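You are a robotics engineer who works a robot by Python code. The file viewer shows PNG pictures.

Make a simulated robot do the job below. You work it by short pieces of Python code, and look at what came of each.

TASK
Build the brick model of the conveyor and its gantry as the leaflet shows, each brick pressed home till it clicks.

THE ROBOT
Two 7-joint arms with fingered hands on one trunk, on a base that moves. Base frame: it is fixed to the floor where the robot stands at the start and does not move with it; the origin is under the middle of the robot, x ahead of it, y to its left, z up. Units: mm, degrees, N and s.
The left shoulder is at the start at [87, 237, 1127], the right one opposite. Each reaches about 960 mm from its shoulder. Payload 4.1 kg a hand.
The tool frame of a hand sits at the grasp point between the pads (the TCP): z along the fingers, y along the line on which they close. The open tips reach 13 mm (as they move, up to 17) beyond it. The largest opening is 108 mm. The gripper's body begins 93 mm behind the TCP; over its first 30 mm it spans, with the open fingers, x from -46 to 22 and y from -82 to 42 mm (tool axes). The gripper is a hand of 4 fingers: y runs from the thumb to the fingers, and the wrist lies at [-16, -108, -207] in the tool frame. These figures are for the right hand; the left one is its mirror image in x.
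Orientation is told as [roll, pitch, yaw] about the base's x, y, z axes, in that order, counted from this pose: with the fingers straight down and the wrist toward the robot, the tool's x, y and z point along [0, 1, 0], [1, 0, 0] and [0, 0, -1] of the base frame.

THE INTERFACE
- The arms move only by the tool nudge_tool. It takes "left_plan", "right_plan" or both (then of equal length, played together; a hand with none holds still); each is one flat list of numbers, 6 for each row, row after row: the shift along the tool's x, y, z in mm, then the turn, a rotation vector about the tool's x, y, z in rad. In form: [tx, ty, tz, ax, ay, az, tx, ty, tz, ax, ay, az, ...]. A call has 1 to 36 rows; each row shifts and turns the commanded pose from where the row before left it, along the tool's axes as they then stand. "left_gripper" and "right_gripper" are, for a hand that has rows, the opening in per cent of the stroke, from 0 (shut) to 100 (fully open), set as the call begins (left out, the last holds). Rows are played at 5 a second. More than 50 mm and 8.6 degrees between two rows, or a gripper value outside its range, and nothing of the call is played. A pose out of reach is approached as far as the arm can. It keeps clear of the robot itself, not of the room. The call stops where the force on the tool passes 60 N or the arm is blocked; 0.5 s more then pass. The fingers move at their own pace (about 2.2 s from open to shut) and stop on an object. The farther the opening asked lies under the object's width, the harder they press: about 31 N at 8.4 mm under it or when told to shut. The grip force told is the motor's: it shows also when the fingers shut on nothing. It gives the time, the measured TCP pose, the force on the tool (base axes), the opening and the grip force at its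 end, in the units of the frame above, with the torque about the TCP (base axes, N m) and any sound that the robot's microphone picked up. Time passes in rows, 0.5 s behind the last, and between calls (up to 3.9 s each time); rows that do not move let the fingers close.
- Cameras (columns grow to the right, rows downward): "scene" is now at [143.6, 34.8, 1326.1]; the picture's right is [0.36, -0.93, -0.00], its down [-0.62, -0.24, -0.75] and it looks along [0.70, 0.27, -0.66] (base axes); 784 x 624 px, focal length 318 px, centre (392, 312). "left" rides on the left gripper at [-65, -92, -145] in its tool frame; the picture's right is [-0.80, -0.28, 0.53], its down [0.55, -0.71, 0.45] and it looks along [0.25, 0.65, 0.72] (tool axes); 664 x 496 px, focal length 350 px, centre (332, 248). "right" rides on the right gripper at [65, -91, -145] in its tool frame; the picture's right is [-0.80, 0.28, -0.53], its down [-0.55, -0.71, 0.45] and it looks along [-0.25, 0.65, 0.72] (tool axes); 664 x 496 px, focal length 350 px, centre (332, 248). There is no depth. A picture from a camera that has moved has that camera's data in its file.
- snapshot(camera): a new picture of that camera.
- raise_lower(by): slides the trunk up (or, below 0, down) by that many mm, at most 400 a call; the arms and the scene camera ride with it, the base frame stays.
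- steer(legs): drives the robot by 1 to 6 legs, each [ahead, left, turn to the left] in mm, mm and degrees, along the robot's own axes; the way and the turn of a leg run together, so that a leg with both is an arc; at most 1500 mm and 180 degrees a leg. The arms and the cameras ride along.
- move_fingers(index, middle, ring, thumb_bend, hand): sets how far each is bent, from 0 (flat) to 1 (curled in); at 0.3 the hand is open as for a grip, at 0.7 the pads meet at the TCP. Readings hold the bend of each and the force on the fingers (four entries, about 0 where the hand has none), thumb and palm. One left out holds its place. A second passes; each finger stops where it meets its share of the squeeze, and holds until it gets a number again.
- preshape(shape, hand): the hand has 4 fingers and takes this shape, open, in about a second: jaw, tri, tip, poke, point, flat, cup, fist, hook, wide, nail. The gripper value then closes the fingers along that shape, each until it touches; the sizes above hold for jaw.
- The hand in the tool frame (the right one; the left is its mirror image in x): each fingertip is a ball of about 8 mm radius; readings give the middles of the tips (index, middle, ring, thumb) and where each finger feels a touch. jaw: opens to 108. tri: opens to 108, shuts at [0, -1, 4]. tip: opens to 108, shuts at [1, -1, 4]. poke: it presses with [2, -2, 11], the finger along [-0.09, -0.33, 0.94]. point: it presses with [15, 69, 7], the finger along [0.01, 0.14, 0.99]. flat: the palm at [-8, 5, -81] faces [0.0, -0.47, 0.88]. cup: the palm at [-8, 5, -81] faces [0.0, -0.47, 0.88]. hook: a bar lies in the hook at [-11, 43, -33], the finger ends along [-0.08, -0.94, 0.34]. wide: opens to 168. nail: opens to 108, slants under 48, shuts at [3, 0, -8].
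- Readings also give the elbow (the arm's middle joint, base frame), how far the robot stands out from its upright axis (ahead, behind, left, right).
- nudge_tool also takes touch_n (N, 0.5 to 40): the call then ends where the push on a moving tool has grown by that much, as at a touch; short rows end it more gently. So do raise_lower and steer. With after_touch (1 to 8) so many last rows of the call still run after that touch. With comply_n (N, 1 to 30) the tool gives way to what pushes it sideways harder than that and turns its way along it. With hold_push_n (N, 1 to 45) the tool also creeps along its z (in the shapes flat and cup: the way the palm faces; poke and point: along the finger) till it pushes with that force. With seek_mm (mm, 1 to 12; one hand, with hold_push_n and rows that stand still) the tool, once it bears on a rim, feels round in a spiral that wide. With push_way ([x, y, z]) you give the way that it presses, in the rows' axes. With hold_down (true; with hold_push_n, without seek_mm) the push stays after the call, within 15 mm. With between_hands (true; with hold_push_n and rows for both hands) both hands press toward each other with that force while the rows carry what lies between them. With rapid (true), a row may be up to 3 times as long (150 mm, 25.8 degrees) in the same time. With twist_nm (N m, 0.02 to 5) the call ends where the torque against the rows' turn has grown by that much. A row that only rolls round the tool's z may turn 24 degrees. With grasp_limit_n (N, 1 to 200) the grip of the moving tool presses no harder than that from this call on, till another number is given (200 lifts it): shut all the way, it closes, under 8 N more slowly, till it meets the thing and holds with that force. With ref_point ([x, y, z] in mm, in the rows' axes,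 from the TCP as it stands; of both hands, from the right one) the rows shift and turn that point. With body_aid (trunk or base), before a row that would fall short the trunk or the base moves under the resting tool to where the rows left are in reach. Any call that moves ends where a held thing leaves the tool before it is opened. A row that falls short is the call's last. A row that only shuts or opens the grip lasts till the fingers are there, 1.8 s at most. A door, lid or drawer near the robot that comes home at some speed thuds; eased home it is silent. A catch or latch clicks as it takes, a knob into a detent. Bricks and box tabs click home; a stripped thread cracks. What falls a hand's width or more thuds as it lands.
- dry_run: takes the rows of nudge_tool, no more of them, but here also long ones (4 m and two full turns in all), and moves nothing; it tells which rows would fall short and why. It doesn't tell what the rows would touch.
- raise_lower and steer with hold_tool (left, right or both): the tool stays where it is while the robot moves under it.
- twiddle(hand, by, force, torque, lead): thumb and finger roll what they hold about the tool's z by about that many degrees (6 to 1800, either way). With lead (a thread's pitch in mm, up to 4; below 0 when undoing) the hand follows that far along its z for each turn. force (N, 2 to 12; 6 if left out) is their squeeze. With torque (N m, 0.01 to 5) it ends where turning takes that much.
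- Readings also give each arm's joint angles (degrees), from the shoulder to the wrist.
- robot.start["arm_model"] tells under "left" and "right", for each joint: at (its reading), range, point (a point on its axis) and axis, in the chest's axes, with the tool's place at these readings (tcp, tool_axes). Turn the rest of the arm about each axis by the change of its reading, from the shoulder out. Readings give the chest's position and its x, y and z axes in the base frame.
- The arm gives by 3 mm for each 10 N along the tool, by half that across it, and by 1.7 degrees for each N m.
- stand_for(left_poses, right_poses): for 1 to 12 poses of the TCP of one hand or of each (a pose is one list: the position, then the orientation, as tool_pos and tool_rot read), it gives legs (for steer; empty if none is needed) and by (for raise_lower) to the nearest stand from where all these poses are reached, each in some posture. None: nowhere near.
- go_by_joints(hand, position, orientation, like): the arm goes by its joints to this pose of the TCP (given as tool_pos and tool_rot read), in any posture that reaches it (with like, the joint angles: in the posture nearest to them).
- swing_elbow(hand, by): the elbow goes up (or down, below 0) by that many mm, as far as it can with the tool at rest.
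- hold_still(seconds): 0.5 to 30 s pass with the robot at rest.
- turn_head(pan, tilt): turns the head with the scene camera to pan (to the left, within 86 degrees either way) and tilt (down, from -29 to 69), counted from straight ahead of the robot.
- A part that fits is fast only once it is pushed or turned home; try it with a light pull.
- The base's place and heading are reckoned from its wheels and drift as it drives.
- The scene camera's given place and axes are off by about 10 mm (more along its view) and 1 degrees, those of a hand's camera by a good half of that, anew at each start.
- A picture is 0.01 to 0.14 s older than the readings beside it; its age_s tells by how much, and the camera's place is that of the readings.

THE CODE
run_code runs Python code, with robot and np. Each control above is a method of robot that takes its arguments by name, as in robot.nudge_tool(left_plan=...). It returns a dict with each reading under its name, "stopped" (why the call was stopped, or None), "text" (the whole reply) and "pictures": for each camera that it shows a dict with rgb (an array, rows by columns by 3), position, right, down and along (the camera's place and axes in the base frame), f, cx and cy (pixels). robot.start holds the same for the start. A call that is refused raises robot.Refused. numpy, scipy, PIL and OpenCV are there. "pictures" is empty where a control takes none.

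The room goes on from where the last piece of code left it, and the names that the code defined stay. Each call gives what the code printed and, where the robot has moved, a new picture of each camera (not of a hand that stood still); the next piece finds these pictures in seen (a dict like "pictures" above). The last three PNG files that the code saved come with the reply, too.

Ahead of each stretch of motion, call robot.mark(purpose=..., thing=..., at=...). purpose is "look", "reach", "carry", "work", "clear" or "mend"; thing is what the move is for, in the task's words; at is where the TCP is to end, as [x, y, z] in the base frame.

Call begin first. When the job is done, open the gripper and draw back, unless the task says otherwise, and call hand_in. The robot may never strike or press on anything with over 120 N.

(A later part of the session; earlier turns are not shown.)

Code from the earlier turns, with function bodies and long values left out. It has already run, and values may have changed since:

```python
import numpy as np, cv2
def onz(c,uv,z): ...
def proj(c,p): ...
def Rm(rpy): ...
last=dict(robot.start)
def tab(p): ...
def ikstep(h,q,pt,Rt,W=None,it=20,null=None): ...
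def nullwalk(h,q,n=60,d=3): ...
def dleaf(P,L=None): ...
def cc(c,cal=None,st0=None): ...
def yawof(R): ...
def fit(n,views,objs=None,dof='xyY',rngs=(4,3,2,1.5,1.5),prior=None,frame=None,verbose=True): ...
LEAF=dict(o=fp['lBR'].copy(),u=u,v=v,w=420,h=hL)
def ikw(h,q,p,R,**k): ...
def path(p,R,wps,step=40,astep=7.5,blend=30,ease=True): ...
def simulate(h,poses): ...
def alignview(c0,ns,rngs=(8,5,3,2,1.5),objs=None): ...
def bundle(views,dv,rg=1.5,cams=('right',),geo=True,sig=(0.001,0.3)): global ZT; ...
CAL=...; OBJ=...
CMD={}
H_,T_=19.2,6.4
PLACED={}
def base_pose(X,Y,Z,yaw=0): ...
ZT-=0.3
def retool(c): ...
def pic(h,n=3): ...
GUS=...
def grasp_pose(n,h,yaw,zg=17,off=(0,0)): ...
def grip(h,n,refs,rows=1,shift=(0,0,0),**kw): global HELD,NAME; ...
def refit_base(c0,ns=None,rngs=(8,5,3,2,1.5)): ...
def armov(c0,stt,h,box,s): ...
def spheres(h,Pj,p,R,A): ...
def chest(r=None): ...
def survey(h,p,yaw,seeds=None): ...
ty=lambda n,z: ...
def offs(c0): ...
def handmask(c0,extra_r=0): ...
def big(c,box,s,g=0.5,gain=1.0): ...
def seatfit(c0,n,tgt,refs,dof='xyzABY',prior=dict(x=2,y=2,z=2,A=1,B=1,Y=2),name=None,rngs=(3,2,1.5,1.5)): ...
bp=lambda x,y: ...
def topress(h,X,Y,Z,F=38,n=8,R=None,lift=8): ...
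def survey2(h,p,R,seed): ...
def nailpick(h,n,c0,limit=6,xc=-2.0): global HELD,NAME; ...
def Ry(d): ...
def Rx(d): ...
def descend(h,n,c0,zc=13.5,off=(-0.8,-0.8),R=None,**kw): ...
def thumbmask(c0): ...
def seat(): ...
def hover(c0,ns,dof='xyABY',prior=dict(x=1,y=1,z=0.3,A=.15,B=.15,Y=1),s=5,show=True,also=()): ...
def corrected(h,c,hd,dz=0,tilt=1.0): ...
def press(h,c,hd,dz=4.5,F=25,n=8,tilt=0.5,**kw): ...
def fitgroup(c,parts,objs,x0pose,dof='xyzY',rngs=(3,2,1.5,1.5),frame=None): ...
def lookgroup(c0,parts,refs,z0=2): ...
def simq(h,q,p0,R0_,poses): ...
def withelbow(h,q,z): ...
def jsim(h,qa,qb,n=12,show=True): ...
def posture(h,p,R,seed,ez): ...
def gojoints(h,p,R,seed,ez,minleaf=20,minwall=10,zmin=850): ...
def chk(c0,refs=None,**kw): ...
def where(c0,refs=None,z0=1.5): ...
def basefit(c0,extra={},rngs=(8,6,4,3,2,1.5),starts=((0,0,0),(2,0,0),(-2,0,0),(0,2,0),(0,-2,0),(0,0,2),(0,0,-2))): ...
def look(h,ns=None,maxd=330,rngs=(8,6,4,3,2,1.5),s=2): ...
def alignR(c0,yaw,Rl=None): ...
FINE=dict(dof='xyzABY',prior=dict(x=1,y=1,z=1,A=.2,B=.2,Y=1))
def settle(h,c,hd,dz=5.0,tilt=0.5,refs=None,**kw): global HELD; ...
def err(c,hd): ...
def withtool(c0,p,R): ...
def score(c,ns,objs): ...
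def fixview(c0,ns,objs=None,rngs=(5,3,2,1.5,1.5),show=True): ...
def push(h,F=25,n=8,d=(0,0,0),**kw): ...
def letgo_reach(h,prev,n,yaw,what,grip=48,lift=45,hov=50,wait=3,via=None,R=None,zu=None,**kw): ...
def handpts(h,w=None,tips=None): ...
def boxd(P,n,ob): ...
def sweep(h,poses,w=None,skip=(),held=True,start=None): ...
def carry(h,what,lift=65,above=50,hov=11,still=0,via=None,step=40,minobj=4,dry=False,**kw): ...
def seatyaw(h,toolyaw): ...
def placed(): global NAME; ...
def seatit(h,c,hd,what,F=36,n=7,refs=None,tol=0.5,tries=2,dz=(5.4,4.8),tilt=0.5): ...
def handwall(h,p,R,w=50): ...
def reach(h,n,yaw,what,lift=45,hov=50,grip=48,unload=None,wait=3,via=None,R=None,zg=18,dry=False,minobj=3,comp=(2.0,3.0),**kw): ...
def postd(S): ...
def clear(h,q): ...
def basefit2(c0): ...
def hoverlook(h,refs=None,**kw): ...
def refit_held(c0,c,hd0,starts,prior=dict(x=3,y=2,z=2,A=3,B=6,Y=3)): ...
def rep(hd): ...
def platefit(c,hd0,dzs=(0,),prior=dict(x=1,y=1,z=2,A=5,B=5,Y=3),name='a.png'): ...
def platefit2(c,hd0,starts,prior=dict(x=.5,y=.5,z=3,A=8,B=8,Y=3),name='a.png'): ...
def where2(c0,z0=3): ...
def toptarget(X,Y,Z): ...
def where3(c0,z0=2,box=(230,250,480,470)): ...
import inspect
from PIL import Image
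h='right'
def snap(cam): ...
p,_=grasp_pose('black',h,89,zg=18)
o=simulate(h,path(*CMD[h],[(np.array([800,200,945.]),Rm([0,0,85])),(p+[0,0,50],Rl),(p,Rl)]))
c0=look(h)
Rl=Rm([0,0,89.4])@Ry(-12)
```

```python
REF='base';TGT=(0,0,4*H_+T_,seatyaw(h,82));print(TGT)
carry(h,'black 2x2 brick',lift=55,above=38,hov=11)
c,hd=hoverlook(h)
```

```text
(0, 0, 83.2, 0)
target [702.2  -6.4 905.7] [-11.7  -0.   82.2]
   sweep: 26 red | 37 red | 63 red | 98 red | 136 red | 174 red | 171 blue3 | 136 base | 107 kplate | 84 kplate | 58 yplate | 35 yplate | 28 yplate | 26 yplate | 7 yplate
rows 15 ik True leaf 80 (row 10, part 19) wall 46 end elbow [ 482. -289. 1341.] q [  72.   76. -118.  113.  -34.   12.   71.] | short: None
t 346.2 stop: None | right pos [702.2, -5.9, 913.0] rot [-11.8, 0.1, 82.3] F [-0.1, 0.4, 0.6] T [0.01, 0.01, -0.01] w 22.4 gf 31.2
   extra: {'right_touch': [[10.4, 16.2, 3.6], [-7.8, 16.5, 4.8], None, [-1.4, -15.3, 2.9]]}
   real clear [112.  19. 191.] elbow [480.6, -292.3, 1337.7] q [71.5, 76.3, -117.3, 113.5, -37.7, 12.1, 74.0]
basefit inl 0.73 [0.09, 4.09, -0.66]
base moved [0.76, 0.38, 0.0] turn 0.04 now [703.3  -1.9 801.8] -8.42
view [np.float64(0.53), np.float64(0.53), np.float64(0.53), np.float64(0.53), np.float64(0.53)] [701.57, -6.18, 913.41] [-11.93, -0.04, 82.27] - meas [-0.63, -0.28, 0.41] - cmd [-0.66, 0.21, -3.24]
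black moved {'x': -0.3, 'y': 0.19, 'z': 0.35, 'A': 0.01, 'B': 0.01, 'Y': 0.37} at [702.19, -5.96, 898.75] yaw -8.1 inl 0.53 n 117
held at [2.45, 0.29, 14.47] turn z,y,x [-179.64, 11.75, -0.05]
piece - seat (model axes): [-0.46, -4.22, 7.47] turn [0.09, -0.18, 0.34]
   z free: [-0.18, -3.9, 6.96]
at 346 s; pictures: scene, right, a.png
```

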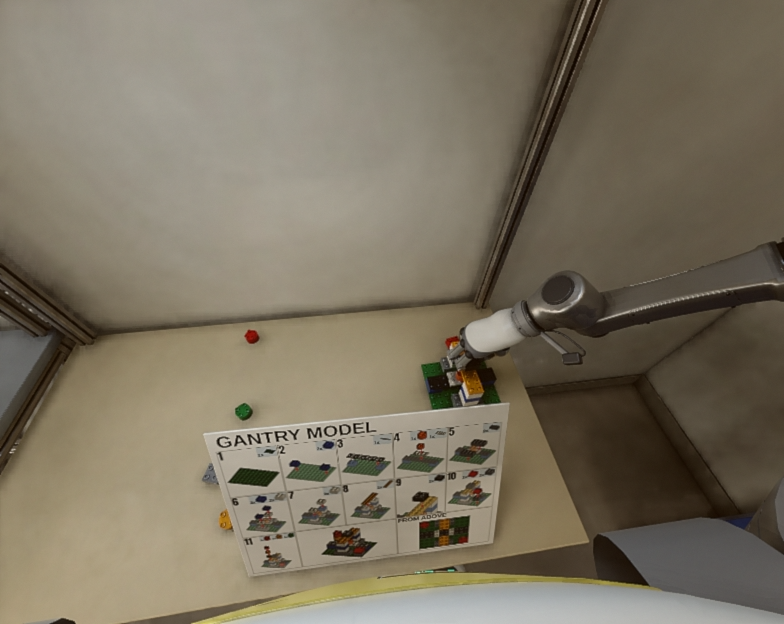

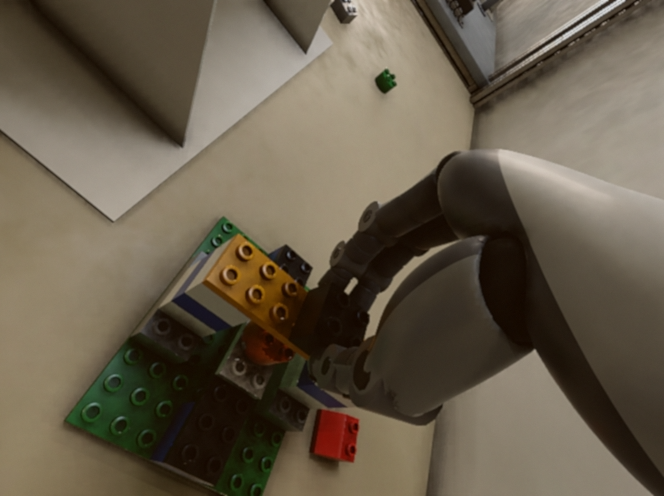

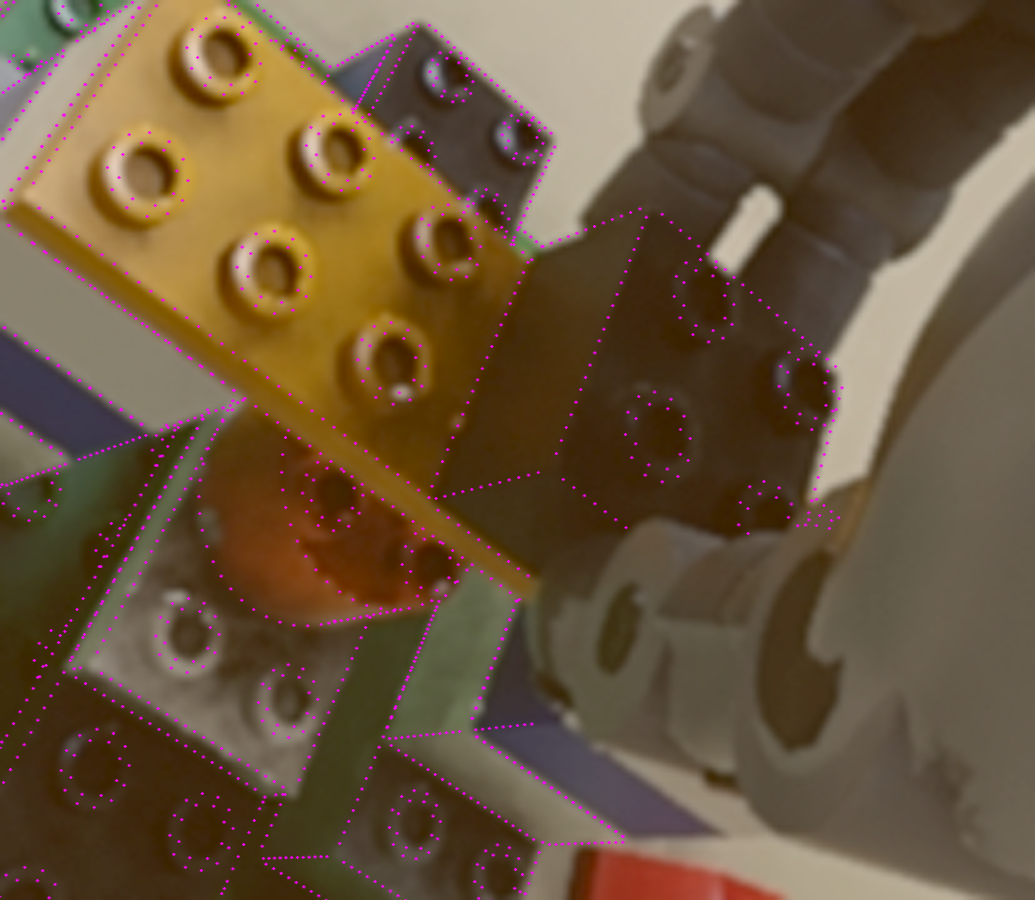

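```python
ok,c,hd=seatit(h,c,hd,'black 2x2 brick',tol=0.72,dz=(5.0,4.7),n=8)
print(ok)
```

```text
t 346.9 stop: None | right pos [702.3, -2.8, 910.8] rot [-11.8, 0.1, 81.8] F [-0.9, 0.4, 0.4] T [-0.02, -0.02, 0.0] w 22.4 gf 31.9
   extra: {'right_touch': [[9.8, 15.8, 4.7], [-8.5, 15.9, 5.1], None, [-0.9, -16.3, 2.9]]}
view [np.float64(0.55), np.float64(0.55), np.float64(0.55), np.float64(0.55), np.float64(0.55)] [702.33, -3.24, 911.53] [-11.86, 0.02, 81.81] - meas [0.03, -0.44, 0.73] - cmd [-1.0, -0.97, -2.66]
black moved {'x': -0.02, 'y': 0.06, 'z': 0.2, 'A': 0.01, 'B': 0.01, 'Y': 0.12} at [703.0, -2.99, 896.67] yaw -8.7 inl 0.49 n 108
held at [2.44, 0.35, 14.67] turn z,y,x [-179.51, 11.76, -0.07]
piece - seat (model axes): [-0.09, -1.16, 5.4] turn [0.05, -0.1, -0.25]
   z free: [0.5, -0.3, 4.47]
t 347.6 stop: None | right pos [702.5, -2.2, 912.0] rot [-11.7, 0.1, 82.2] F [0.3, 0.4, 0.0] T [-0.01, 0.03, 0.01] w 22.4 gf 30.9
   extra: {'right_touch': [[9.5, 16.9, 3.8], [-9.4, 15.9, 5.4], None, [-1.2, -15.5, 2.9]]}
view [np.float64(0.55), np.float64(0.55), np.float64(0.55), np.float64(0.55), np.float64(0.55)] [702.57, -2.3, 912.15] [-11.86, 0.04, 82.29] - meas [0.07, -0.1, 0.15] - cmd [-1.02, -1.16, -1.33]
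black moved {'x': -0.03, 'y': 0.06, 'z': 0.09, 'A': 0.01, 'B': 0.01, 'Y': 0.07} at [703.29, -1.99, 897.21] yaw -8.3 inl 0.48 n 109
held at [2.41, 0.41, 14.76] turn z,y,x [-179.44, 11.78, -0.08]
piece - seat (model axes): [0.04, -0.12, 5.94] turn [0.04, -0.08, 0.17]
   z free: [0.62, 0.72, 5.03]
t 349.7 stop: None | right pos [703.5, 1.2, 901.5] rot [-12.1, 0.1, 82.4] F [-3.4, -2.2, 34.1] T [0.0, -0.07, 0.04] w 24.3 gf 30.8
   extra: {'left_mean force': [0.15, -0.03, 0.05], 'right_mean force': [-2.37, -1.93, 26.88], 'right_touch': [[10.0, 14.3, 3.1], [-9.7, 13.8, 3.1], None, [-1.1, -17.7, 2.4]], 'heard': 'click'}
HEARD click cmd moved [ -1.   -0.4 -24.5]
view [np.float64(0.54), np.float64(0.54), np.float64(0.54)] [703.01, 0.22, 901.53] [-12.2, -0.09, 82.28] - meas [-0.49, -0.98, 0.03] - cmd [0.39, 1.78, 12.53]
   z [-0.02] cost 0.019
   xyzY [0.15, 0.17, -0.17, 0.55] cost 0.018
   zAB [-0.05, -0.7, 0.12] cost 0.017
click
at 350 s; pictures: scene, right, a.png
```

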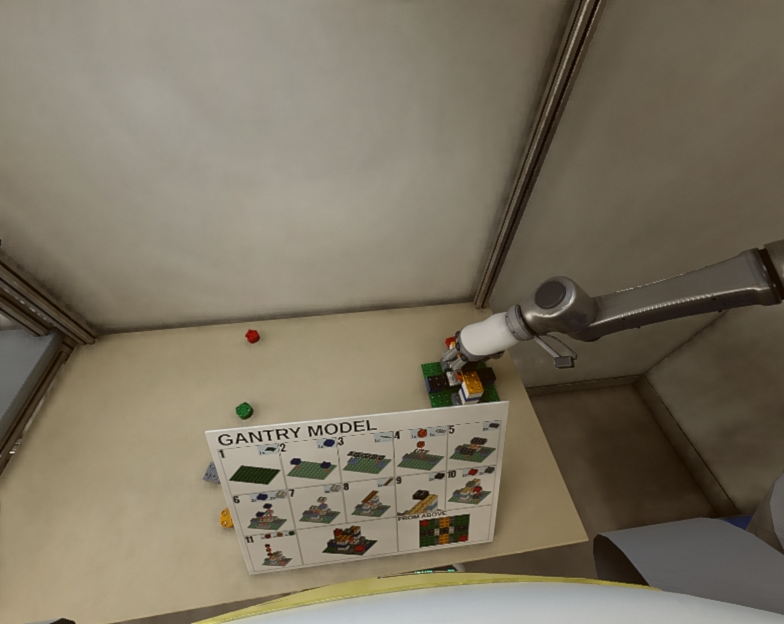

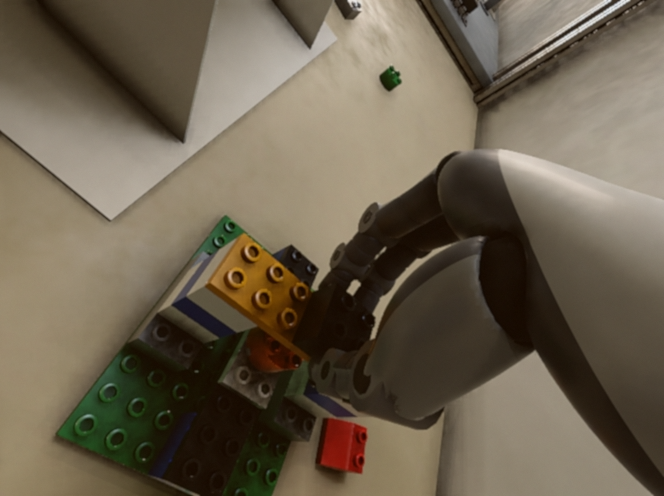

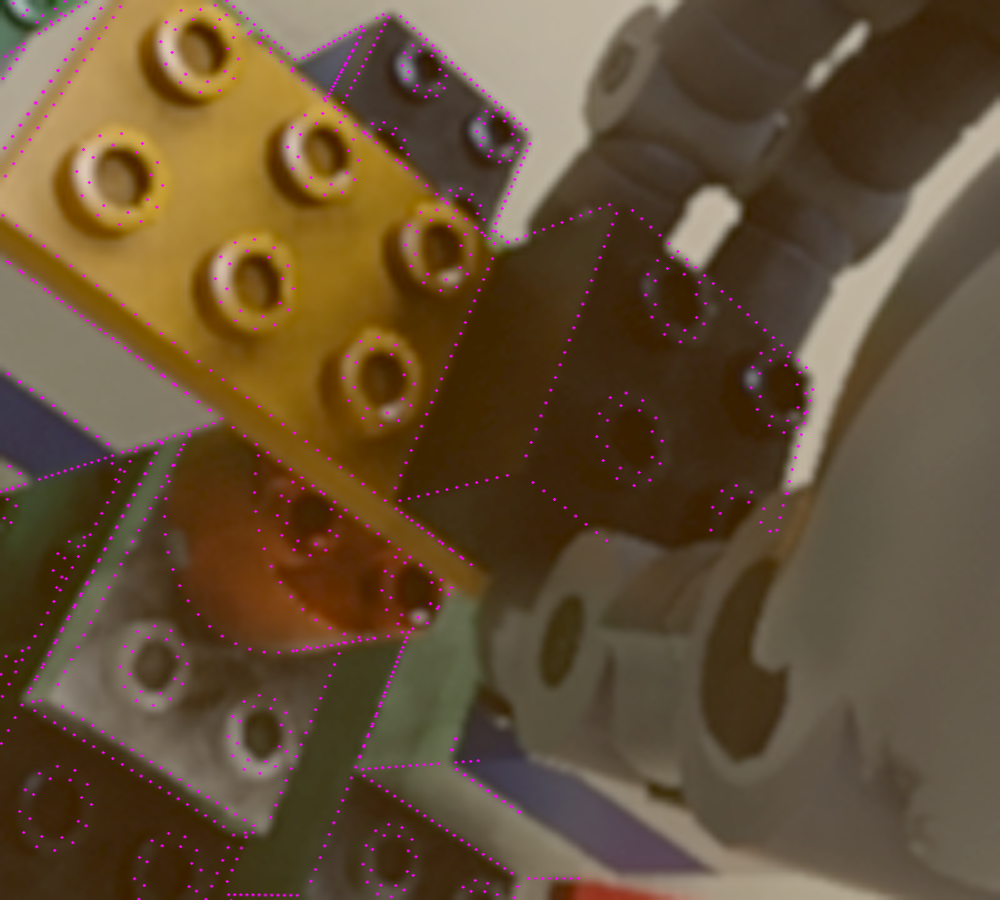

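```python
placed()
c0=pic(h,8);Image.fromarray(big(c0,(290,130,560,440),4,0.6,1.1)).save('a.png')
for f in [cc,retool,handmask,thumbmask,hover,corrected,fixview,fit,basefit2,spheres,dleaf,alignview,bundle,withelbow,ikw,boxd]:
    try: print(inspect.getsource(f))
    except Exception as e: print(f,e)
print(CAL,FINE,GUS.shape,last['right_fingertips'])
```

```text
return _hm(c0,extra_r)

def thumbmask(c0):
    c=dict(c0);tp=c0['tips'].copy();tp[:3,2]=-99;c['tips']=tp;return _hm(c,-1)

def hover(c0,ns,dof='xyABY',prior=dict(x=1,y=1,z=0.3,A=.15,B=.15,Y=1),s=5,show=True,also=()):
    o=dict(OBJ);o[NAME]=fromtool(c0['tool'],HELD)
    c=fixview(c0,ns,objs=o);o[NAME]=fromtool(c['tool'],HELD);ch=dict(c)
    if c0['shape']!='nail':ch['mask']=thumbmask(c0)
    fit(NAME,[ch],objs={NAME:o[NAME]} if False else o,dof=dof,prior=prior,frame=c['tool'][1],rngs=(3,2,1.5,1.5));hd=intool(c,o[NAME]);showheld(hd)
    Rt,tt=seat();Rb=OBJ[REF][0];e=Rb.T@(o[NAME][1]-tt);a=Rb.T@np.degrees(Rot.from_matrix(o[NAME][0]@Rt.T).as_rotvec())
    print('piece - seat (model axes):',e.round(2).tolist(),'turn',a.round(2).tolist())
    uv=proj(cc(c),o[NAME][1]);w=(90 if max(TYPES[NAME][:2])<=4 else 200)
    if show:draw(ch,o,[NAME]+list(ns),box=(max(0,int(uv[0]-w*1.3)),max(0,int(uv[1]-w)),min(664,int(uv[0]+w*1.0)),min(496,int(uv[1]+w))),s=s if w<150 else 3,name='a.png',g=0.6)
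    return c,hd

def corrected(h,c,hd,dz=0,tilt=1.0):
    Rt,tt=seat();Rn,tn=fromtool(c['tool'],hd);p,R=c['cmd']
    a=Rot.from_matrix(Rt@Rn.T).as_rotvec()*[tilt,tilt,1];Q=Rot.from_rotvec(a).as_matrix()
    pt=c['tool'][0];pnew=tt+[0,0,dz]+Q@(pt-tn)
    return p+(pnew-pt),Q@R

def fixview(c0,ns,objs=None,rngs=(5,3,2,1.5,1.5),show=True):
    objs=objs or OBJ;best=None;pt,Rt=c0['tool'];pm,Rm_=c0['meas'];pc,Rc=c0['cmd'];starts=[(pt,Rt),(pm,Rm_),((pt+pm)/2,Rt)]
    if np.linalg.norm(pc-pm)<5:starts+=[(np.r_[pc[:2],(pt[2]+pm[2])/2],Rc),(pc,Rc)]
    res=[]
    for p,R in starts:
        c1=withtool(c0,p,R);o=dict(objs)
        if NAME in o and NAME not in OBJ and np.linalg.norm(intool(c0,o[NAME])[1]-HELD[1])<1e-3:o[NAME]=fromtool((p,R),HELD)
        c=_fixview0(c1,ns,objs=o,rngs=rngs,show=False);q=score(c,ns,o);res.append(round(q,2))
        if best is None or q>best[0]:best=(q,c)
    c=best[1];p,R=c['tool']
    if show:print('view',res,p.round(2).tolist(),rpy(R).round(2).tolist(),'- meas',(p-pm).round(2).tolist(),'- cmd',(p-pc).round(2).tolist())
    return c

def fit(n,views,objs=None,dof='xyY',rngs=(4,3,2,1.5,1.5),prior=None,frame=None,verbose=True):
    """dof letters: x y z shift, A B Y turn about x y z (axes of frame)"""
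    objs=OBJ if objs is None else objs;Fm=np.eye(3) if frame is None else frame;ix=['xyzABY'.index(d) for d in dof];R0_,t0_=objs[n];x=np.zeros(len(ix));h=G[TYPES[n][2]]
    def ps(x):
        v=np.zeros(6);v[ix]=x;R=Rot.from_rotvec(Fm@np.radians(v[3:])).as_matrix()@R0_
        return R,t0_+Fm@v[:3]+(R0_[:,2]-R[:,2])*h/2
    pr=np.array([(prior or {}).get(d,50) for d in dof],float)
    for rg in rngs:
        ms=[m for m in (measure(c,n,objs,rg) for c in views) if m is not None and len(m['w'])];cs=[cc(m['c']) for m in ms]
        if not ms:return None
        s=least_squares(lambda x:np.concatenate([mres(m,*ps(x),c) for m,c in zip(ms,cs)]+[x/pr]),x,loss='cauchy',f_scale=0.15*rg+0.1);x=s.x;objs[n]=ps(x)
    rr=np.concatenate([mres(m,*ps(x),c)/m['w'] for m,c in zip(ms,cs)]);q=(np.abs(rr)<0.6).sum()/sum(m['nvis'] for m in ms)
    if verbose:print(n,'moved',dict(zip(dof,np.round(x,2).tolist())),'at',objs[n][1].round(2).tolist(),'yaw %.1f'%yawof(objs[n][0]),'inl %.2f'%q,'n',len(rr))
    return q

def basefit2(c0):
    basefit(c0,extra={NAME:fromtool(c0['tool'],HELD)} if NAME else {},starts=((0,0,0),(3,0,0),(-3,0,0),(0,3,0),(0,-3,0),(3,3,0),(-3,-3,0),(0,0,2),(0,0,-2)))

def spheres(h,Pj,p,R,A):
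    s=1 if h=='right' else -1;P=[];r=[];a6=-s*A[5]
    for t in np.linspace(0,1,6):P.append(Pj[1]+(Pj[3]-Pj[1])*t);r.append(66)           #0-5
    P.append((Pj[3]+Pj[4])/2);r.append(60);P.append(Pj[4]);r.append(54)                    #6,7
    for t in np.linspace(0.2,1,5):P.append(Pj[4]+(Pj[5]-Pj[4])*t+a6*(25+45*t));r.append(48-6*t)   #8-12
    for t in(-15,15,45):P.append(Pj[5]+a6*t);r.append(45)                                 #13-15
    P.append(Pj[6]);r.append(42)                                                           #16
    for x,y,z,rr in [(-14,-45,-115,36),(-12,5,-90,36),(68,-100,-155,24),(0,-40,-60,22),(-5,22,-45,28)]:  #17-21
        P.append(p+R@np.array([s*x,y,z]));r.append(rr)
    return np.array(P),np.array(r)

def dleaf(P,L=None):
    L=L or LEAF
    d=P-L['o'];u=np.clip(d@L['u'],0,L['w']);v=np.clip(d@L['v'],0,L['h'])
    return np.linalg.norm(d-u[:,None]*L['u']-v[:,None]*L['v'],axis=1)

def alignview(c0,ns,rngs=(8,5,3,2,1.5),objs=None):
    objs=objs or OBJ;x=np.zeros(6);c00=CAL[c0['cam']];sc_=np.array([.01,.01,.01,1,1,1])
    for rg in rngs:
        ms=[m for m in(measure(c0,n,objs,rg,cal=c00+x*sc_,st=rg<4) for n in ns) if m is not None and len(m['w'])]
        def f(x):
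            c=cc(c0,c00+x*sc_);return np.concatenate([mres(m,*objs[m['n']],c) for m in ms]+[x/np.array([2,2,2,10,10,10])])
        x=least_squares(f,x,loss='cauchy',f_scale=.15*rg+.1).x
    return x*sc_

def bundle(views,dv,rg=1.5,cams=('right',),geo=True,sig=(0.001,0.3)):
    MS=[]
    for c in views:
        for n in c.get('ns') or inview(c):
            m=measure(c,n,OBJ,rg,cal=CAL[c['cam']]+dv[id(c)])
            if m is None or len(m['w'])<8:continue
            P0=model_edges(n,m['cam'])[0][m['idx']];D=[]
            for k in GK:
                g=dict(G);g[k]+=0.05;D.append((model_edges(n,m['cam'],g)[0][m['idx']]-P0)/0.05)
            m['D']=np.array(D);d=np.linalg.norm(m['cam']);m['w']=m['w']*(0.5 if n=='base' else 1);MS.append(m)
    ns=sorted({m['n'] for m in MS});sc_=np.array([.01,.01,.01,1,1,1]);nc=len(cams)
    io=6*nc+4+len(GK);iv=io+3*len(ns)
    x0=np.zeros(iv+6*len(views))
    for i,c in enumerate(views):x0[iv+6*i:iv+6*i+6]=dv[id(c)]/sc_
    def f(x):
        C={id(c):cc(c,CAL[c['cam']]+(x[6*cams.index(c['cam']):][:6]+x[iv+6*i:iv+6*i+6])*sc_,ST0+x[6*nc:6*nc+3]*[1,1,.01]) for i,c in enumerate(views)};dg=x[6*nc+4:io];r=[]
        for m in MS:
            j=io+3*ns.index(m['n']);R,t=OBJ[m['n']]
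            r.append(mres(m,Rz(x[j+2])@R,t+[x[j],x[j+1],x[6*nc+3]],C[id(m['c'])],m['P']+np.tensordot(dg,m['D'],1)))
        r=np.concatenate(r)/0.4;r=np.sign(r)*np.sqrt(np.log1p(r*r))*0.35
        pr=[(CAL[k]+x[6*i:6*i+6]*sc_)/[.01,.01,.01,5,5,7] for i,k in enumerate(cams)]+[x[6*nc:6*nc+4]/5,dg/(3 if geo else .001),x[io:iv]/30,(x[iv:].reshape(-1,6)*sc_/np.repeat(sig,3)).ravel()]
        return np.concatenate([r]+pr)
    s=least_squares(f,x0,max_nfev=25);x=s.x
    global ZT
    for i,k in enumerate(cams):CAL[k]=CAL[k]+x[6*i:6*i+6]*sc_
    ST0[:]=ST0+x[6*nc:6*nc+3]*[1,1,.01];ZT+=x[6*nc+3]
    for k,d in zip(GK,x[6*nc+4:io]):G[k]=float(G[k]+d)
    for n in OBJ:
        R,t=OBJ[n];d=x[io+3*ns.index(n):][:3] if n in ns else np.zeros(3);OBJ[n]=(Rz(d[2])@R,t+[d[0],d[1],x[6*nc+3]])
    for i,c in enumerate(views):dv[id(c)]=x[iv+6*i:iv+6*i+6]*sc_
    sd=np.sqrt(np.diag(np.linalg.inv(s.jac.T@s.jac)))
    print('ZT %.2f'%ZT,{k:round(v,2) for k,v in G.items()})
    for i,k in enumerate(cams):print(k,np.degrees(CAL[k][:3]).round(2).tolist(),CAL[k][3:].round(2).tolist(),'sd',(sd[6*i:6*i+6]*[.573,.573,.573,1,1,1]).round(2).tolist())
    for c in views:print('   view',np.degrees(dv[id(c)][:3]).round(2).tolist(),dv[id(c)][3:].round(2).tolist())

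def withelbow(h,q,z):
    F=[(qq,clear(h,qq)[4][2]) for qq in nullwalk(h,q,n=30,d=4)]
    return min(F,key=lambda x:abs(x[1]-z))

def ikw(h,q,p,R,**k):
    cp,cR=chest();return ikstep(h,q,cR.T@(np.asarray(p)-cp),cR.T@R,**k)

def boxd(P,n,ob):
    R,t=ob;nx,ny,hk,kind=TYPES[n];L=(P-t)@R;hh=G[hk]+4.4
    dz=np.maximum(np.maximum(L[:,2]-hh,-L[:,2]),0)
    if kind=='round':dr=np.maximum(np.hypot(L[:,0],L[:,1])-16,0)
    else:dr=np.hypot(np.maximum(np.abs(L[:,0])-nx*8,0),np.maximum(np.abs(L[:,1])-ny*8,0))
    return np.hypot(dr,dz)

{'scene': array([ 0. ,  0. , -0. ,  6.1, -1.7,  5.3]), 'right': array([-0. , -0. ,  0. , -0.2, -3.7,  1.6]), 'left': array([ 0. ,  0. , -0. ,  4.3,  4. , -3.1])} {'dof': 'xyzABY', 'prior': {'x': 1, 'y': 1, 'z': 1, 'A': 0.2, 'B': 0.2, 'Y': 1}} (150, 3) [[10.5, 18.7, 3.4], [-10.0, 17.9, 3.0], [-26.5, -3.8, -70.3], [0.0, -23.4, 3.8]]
at 350 s; pictures: a.png
```

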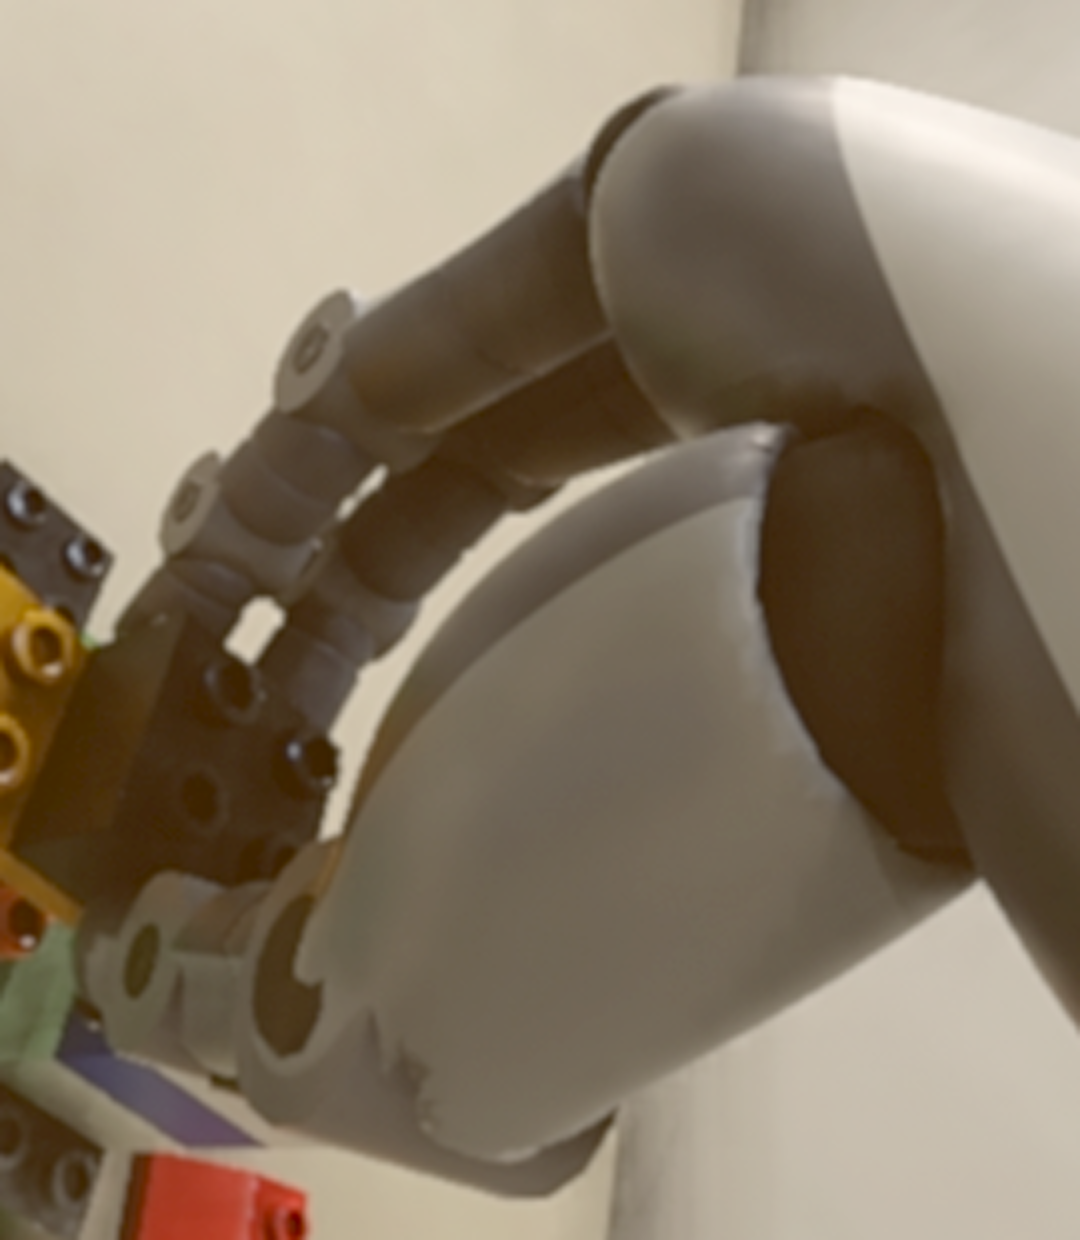

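```python
C=cc(c0);pt,Rt=c0['tool']
def ray(C,u,v):return C['position'],C['along']+C['right']*(u-C['cx'])/C['f']+C['down']*(v-C['cy'])/C['f']
def onx(u,v,x):
    o,d=ray(C,u/4+290,v/4+130);o=Rt.T@(o-pt);d=Rt.T@d;return (o+d*(x-o[0])/d[0]).round(1)
for nm,u,v in [('PIP',308,350),('rim',345,290),('rim',283,410),('DIP',185,503),('rim',215,452),('rim',167,553)]:
    print(nm,[onx(u,v,x).tolist() for x in (19,21,23)])
print('thumb IP',[onx(141,962,x).tolist() for x in (6,8,10)],'MCP',[onx(285,975,x).tolist() for x in (6,8,10)])
cs=pic('scene',10);Image.fromarray(big(cs,(425,315,515,405),12,0.7,1.1)).save('a.png')
```

```text
PIP [[19.0, 40.0, -35.2], [21.0, 34.7, -39.8], [23.0, 29.4, -44.3]]
rim [[19.0, 47.7, -40.1], [21.0, 42.0, -44.4], [23.0, 36.4, -48.8]]
rim [[19.0, 29.9, -33.9], [21.0, 25.0, -38.5], [23.0, 20.2, -43.2]]
DIP [[19.0, 26.5, -13.6], [21.0, 21.8, -19.1], [23.0, 17.0, -24.6]]
rim [[19.0, 33.6, -17.3], [21.0, 28.5, -22.6], [23.0, 23.5, -27.9]]
rim [[19.0, 17.6, -14.1], [21.0, 13.3, -19.5], [23.0, 8.9, -25.0]]
thumb IP [[6.0, -30.9, -15.7], [8.0, -32.8, -19.9], [10.0, -34.6, -24.2]] MCP [[6.0, -37.9, -44.1], [8.0, -39.5, -47.4], [10.0, -41.2, -50.7]]
at 350 s; pictures: a.png
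```

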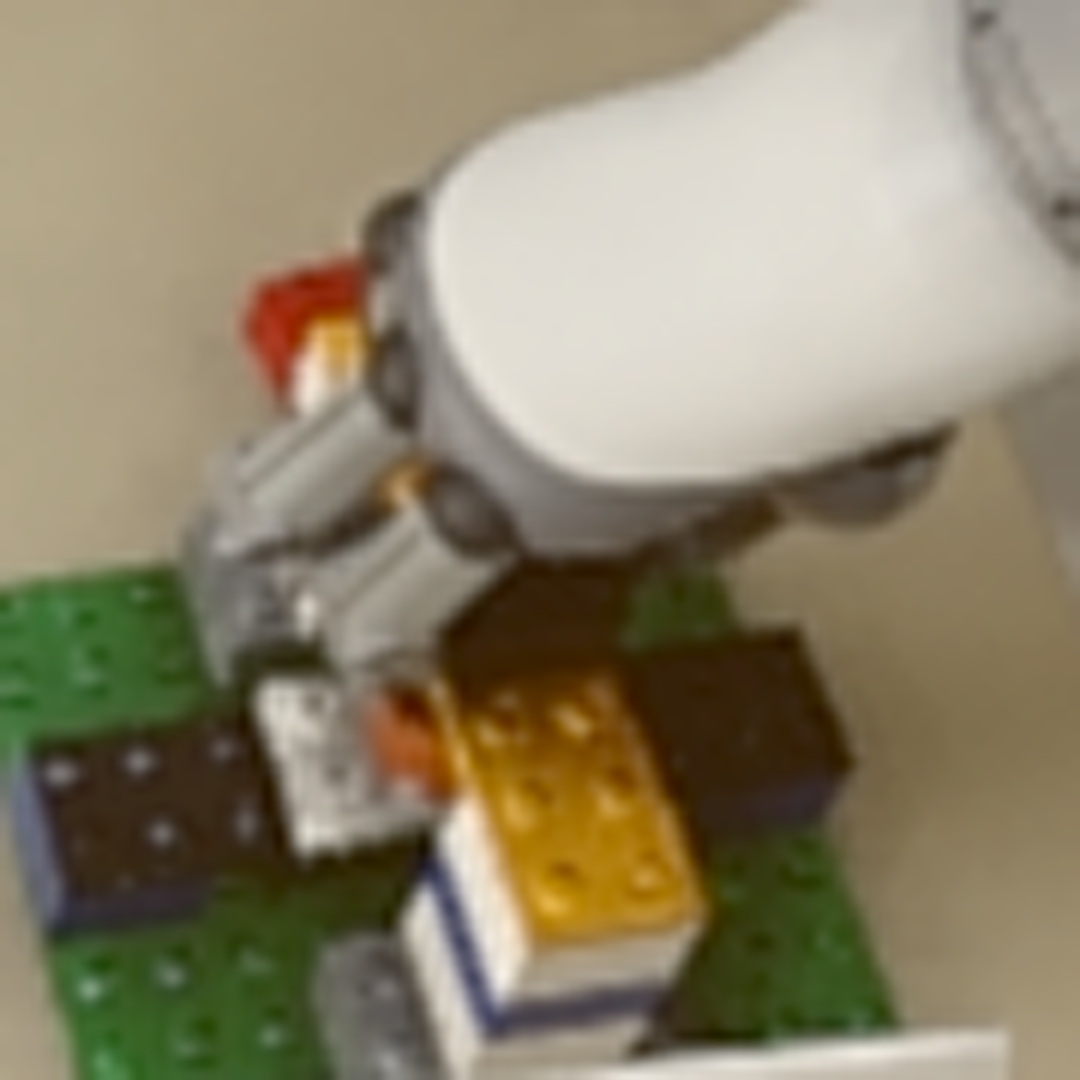

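```python
def ray(c,uv):
    uv=np.asarray(uv,float);return c['position'],c['along']+c['right']*(uv[0]-c['cx'])/c['f']+c['down']*(uv[1]-c['cy'])/c['f']
from PIL import ImageDraw
cv_=fixview(c0,['base']+list(PLACED));pt,Rt=cv_['tool'];CH=cc(cv_)
cs=pic('scene',12)
dx=alignview(cs,['base','yplate','kplate','whiteA','blue1','whiteB','greyA','greyB','red','green'],rngs=(4,3,2,1.5));print(np.degrees(dx[:3]),dx[3:])
CS=cc(cs,CAL['scene']+dx)
box=(430,335,480,385);s=22
im=Image.fromarray(big(cs,box,s,0.7,1.1));d=ImageDraw.Draw(im)
def P(x):return (proj(CS,x)+0.5-box[:2])*s
for X in(-64,64):
  for Y in(-16,16):
    u=P(base_pose(X,Y,83.2)[1]);d.ellipse([u[0]-4,u[1]-4,u[0]+4,u[1]+4],fill='cyan')
for x,z,col in[(11,-35,'magenta'),(-9,-38,'lime')]:
    for y in(30,40,50,60):
        u=P(pt+Rt@np.array([x,y,z]));d.ellipse([u[0]-4,u[1]-4,u[0]+4,u[1]+4],fill=col);d.text((u[0]+5,u[1]),str(y),fill=col)
for t in last['right_fingertips']:
    u=P(pt+Rt@np.array(t));d.ellipse([u[0]-5,u[1]-5,u[0]+5,u[1]+5],fill='red')
im.save('a.png');print('cam in tool',Rt.T@(CS['position']-pt))
box2=(300,180,440,400);s2=6
im=Image.fromarray(big(c0,box2,s2,0.55,1.1));d=ImageDraw.Draw(im)
for t in last['right_fingertips']:
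  for dy,col in((0,'red'),(4*np.sign(t[1]),'cyan')):
    q=pt+Rt@(np.array(t)+[0,dy,0]);u=(proj(CH,q)+0.5-box2[:2])*s2;r=8*CH['f']/((q-CH['position'])@CH['along'])*s2;d.ellipse([u[0]-r,u[1]-r,u[0]+r,u[1]+r],outline=col)
im.save('b.png');print(last['right_bend'])
```

```text
view [np.float64(0.53), np.float64(0.53), np.float64(0.53)] [703.01, 0.23, 901.53] [-12.19, -0.09, 82.29] - meas [-0.49, -0.97, 0.03] - cmd [0.39, 1.79, 12.53]
[-0.2  0.2 -0.1] [-5.4 -3.8 -3.1]
cam in tool [ 172.4  237.  -652.5]
[0.63, 0.64, 1.0, 0.58]
at 350 s; pictures: a.png, b.png
```

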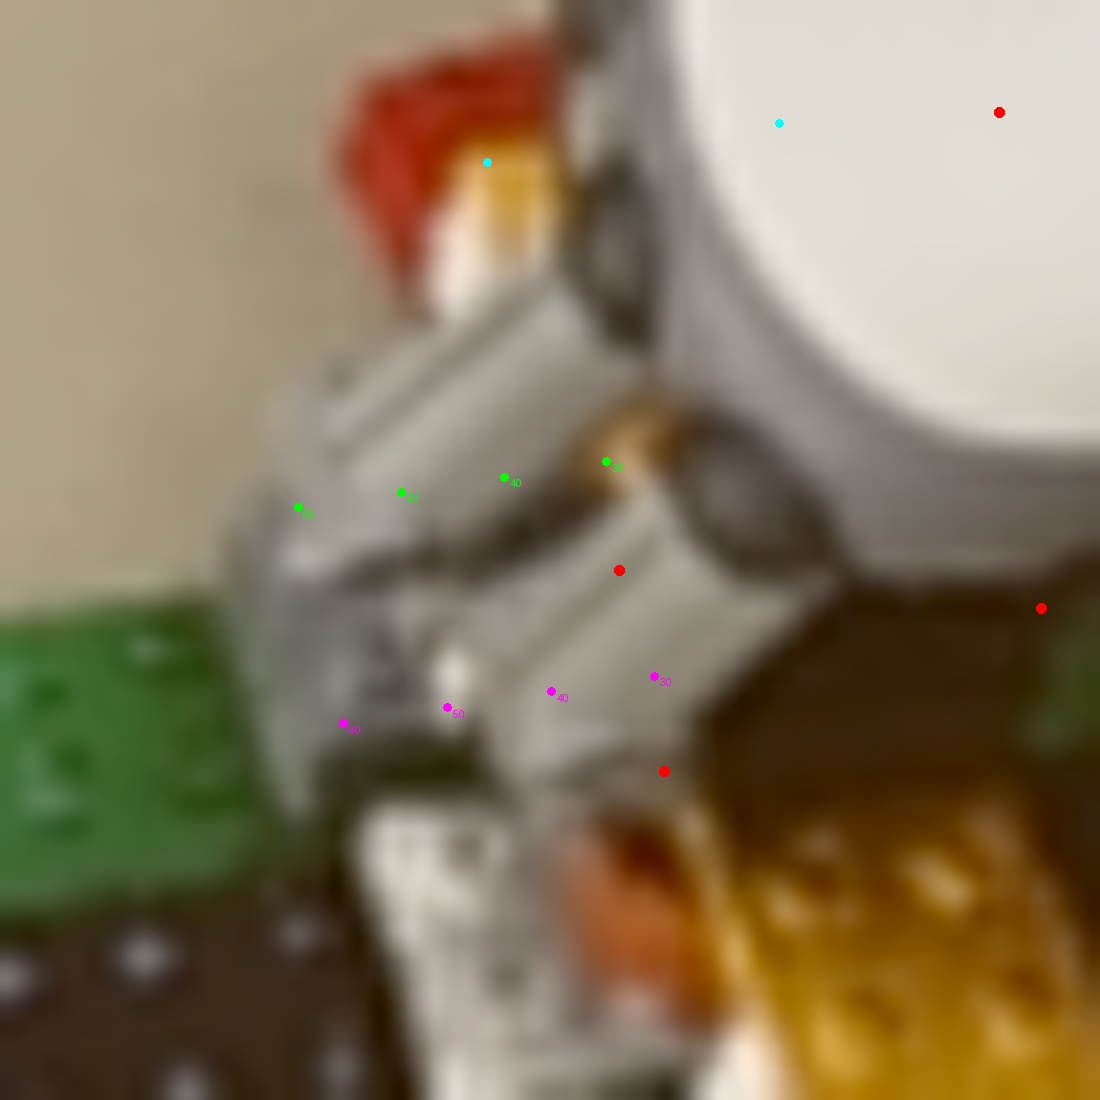

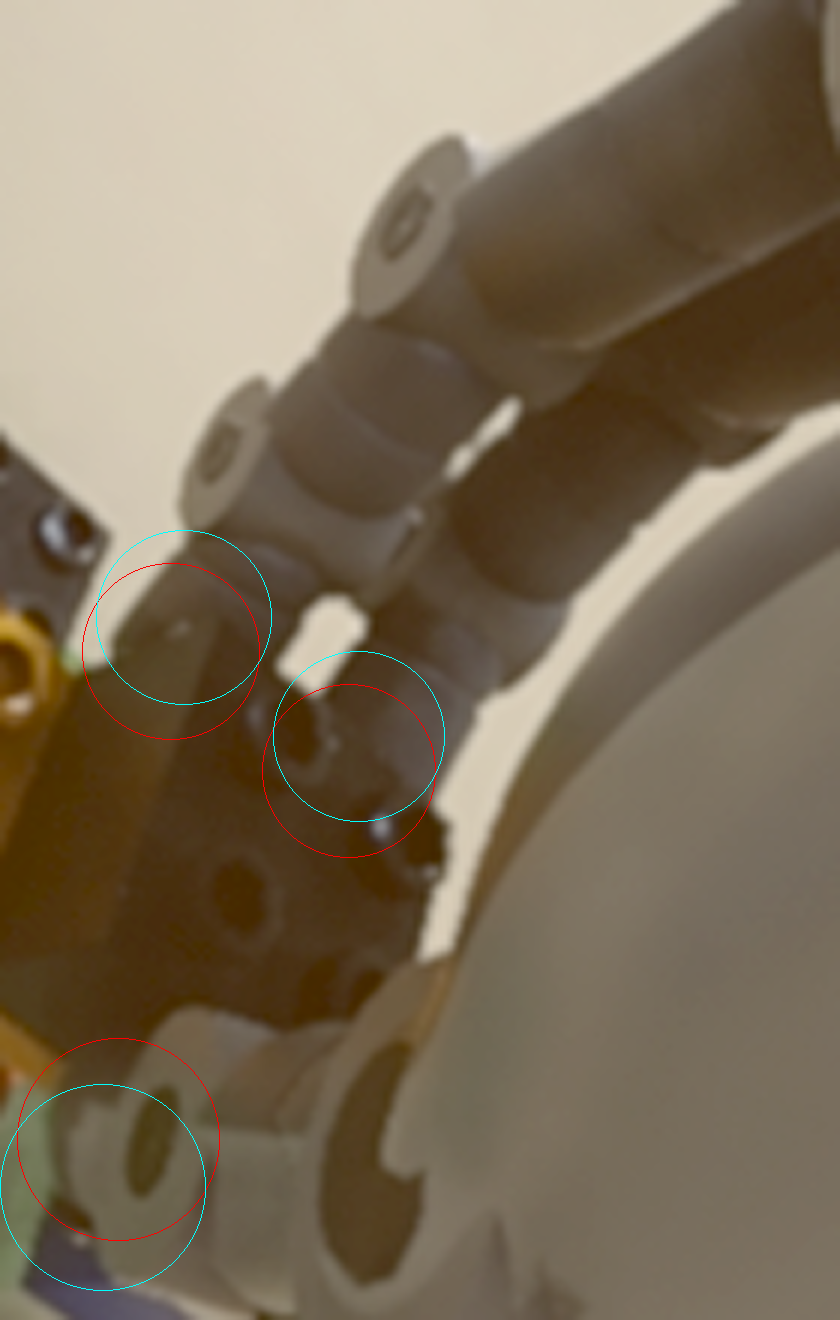

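```python
for uv in [(113,219),(333,40)]:
    w=onz(CH,uv,ZT);print('sheet corner',w.round(),tab(w).round())
print('GUS',tab(GUS[0]) , np.array([tab(g) for g in GUS]).min(0).round(),np.array([tab(g) for g in GUS]).max(0).round())
for n in['grey22','yellow','green','red','slope','base']:print(n,OBJ[n][1].round(1),'%.1f'%yawof(OBJ[n][0]),tab(OBJ[n][1]).round())
print('right at grey22');
for yaw in(65.5,155.5,-24.5,-114.5):survey('right',OBJ['grey22'][1]+[0,0,18],yaw)
print('left at grey22')
for yaw in(-114.5,-24.5):survey('left',OBJ['grey22'][1]+[0,0,18],yaw)
print('left drop')
for p in[(790,190),(800,250),(790,320)]:
    print(p,tab(np.r_[p,ZT]).round());survey('left',np.r_[p,ZT+18],-98)
print('left yellow')
for yaw in(-90,-60,-120):survey('left',OBJ['yellow'][1]+[0,0,18],yaw)
print('left green')
for yaw in(-69,-100):survey('left',OBJ['green'][1]+[0,0,37],yaw)
print(robot.start['arm_model']['left'][0] if isinstance(robot.start['arm_model']['left'],list) else {k:(v if k!='joints' else [j['range'] for j in v]) for k,v in robot.start['arm_model']['left'].items()})
```

```text
sheet corner [594.  40. 802.] [214. 178. 802.]
sheet corner [676. 444. 802.] [221. 590. 802.]
GUS [211. 261. 803.] [120. 261. 803.] [ 211.  517. 1020.]
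grey22 [667.5 539.5 801.8] -24.5 [195. 682. 802.]
yellow [582.5 511.5 801.8] 0.0 [116. 639. 802.]
green [780.7 485.5 801.8] 21.0 [316. 650. 802.]
red [981.8 457.9 801.8] -29.7 [519. 660. 802.]
slope [806.9 -31.1 801.8] 1.2 [437. 147. 802.]
base [703.3  -1.9 801.8] -8.4 [329. 157. 802.]
right at grey22
    959:-33(14) 967:-35(7) 1018:-44(9) 1102:-42(12) 1188:-34(12) 1256:-27(13) 1301:-31(13) | q [  86.   -9. -124.   91.   13.  -32.  101.] wall 234
    1087:-43(5) 1103:-20(5) 1123:5(5) 1144:25(10) 1166:30(10) 1187:35(10) 1206:40(10) 1222:45(10) | q [ 77. -19. -95.  57. 118. -63. -89.] wall 230
   no ik
   no ik
left at grey22
    1076:94(18) 1161:94(18) 1224:94(18) 1270:94(18) 1311:94(18) 1337:94(18) 1344:94(18) | q [  74.   72. -131.  127.  107.   -8.  -74.] wall 302
    1047:38(19) 1085:38(19) 1122:38(19) 1156:38(19) 1184:38(19) 1207:38(19) 1227:38(19) 1244:38(19) 1261:38(19) | q [ 24.  78. -99. 130. -30. -52. 105.] wall 345
left drop
(790, 190) [379. 361. 802.]
    954:-47(6) 989:21(8) 1060:39(8) 1144:71(8) 1215:92(9) 1242:121(19) 1251:121(19) 1256:121(9) 1257:121(19) | q [  77.   31. -121.   86.  -29.    7.  103.] wall 144
(800, 250) [378. 422. 802.]
    946:-60(6) 956:-6(6) 985:18(8) 1056:48(9) 1139:71(9) 1214:86(10) 1254:98(10) 1262:108(19) 1263:108(19) | q [  69.   41. -110.  106.   57.  -16.    8.] wall 141
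(790, 320) [356. 489. 802.]
    938:-25(7) 952:3(8) 1007:42(10) 1086:58(10) 1167:69(11) 1233:75(11) 1263:89(11) 1267:105(19) 1269:105(19) | q [  68.   50. -112.  112.   55.  -13.    5.] wall 163
left yellow
    984:20(18) 1048:20(18) 1121:20(18) 1176:20(18) 1211:20(18) 1232:20(18) 1245:20(18) 1255:20(18) 1265:20(18) | q [ 24.  81. -98. 134.   3. -16.  22.] wall 418
    1048:25(18) 1101:25(18) 1145:25(18) 1177:25(18) 1202:25(18) 1223:25(18) 1242:25(18) 1257:25(18) | q [ 14.  80. -94. 131. -35. -30.  76.] wall 425
    1210:14(18) 1237:14(18) 1250:14(18) 1268:14(18) 1276:14(18) 1283:14(18) 1287:14(18) 1290:14(18) 1290:14(18) | q [  61.   74. -133.  134.   33.  -10.  -17.] wall 363
left green
    939:60(10) 993:76(12) 1076:79(12) 1153:87(12) 1209:99(19) 1244:99(19) 1265:99(19) 1277:99(19) 1284:99(19) | q [ 46.  75. -99. 120.  15. -15.  43.] wall 225
    940:60(8) 984:108(10) 1063:123(12) 1150:122(12) 1223:122(12) 1282:122(12) 1327:126(12) 1346:140(21) | q [  65.   71. -107.  118.  101.  -18.  -52.] wall 205
{'at': [52.58, 94.91, -31.11, 129.96, -100.01, 75.67, -125.46], 'range': [[-66.0, 170.0], [-23.0, 147.0], [-147.0, 147.0], [2.0, 144.0], [-164.0, 164.0], [-115.0, 115.0], [-172.0, 172.0]], 'point': [[66.2, 164.9, 0.6], [83.4, 236.0, 8.9], [102.8, 347.6, 28.0], [176.9, 601.2, 83.0], [262.7, 537.0, 108.8], [354.5, 322.0, 108.8], [387.9, 322.0, 65.1]], 'axis': [[0.001, -0.9551, -0.2961], [0.6051, -0.2352, 0.7606], [-0.1683, -0.9716, -0.1665], [0.3536, 0.0982, -0.9302], [-0.5972, 0.7891, -0.1437], [0.6476, 0.5801, 0.4942], [-0.6064, -0.0004, 0.7952]], 'slides': [False, False, False, False, False, False, False], 'tcp': [464.0, 305.9, -97.5], 'tool_axes': [[-0.0002, 1.0, 0.0004], [1.0, 0.0002, 0.0057], [0.0057, 0.0004, -1.0]]}
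at 350 s; pictures: none, as the robot has not moved
```

```python
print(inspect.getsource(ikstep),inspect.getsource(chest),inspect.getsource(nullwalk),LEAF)
def surv(h,p,R,seed=None):
    q,ok=ikw(h,np.array(last[h+'_joint angles'],float) if seed is None else seed,p,R,it=150)
    if not ok:print('   no ik',q.round());return
    F=[(qq,clear(h,qq)) for qq in nullwalk(h,q,n=14,d=10)];F.sort(key=lambda x:x[1][4][2])
    print('   ',' '.join('%d:%.0f(%d)'%(c_[4][2],c_[0],c_[1]) for qq,c_ in F[::max(1,len(F)//8)]),'| q',F[len(F)*3//4][0].round(),'wall %.0f'%F[len(F)*3//4][1][2]);return F
sd=np.array([77,-19,-95,57,-62,63,91.])
for tl in(0,8):
    print('grey tilt',tl);surv('right',OBJ['grey22'][1]+[0,0,33],Rm([0,0,155.5])@Rx(tl),sd)
print((Rm([0,0,155.5])@Rx(8)@np.array([0,-108,-207])).round(),(Rm([0,0,155.5])@np.array([0,-108,-207])).round())
for yaw in(160,180,200,220,240):
    print('yellow',yaw);surv('right',OBJ['yellow'][1]+[0,0,18],Rm([0,0,yaw]),sd)
```

```text
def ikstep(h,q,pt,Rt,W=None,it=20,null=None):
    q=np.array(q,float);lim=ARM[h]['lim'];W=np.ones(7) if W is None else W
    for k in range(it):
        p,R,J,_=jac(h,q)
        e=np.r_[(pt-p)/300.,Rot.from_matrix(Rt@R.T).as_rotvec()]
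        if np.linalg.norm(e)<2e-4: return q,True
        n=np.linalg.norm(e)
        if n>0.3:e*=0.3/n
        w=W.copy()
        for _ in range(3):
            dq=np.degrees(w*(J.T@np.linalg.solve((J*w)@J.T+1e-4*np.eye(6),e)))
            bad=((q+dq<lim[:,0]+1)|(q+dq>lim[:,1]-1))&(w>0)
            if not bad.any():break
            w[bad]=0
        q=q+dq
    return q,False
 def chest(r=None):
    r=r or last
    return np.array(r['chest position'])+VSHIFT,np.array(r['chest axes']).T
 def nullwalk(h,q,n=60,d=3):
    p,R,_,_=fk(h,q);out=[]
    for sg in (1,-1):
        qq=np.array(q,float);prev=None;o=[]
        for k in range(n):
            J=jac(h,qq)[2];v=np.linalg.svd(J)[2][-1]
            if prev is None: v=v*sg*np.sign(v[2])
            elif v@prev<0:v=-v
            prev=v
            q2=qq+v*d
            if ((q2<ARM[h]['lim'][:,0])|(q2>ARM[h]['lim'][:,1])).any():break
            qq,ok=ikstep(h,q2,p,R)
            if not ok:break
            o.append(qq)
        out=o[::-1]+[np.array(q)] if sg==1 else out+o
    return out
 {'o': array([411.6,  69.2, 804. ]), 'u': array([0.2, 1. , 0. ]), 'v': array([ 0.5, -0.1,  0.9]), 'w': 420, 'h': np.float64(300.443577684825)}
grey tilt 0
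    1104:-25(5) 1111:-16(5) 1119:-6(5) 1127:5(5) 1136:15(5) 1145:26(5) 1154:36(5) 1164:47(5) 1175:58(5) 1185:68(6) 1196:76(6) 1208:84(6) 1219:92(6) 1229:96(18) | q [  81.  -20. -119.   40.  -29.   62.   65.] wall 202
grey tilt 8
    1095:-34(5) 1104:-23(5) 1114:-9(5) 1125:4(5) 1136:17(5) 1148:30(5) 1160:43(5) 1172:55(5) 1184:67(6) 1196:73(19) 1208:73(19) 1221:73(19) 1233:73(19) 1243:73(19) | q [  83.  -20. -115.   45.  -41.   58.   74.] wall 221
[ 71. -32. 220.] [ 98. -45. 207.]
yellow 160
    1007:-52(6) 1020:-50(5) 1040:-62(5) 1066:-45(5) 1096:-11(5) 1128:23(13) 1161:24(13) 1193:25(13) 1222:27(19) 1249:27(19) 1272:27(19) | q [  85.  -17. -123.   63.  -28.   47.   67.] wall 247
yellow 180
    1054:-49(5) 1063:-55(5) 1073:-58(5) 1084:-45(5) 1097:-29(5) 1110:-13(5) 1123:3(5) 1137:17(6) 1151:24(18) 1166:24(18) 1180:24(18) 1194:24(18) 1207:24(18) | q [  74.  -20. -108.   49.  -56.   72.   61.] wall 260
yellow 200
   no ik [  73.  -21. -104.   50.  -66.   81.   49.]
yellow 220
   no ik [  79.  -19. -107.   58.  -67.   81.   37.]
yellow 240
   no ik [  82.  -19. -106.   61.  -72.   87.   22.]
at 350 s; pictures: none, as the robot has not moved
```

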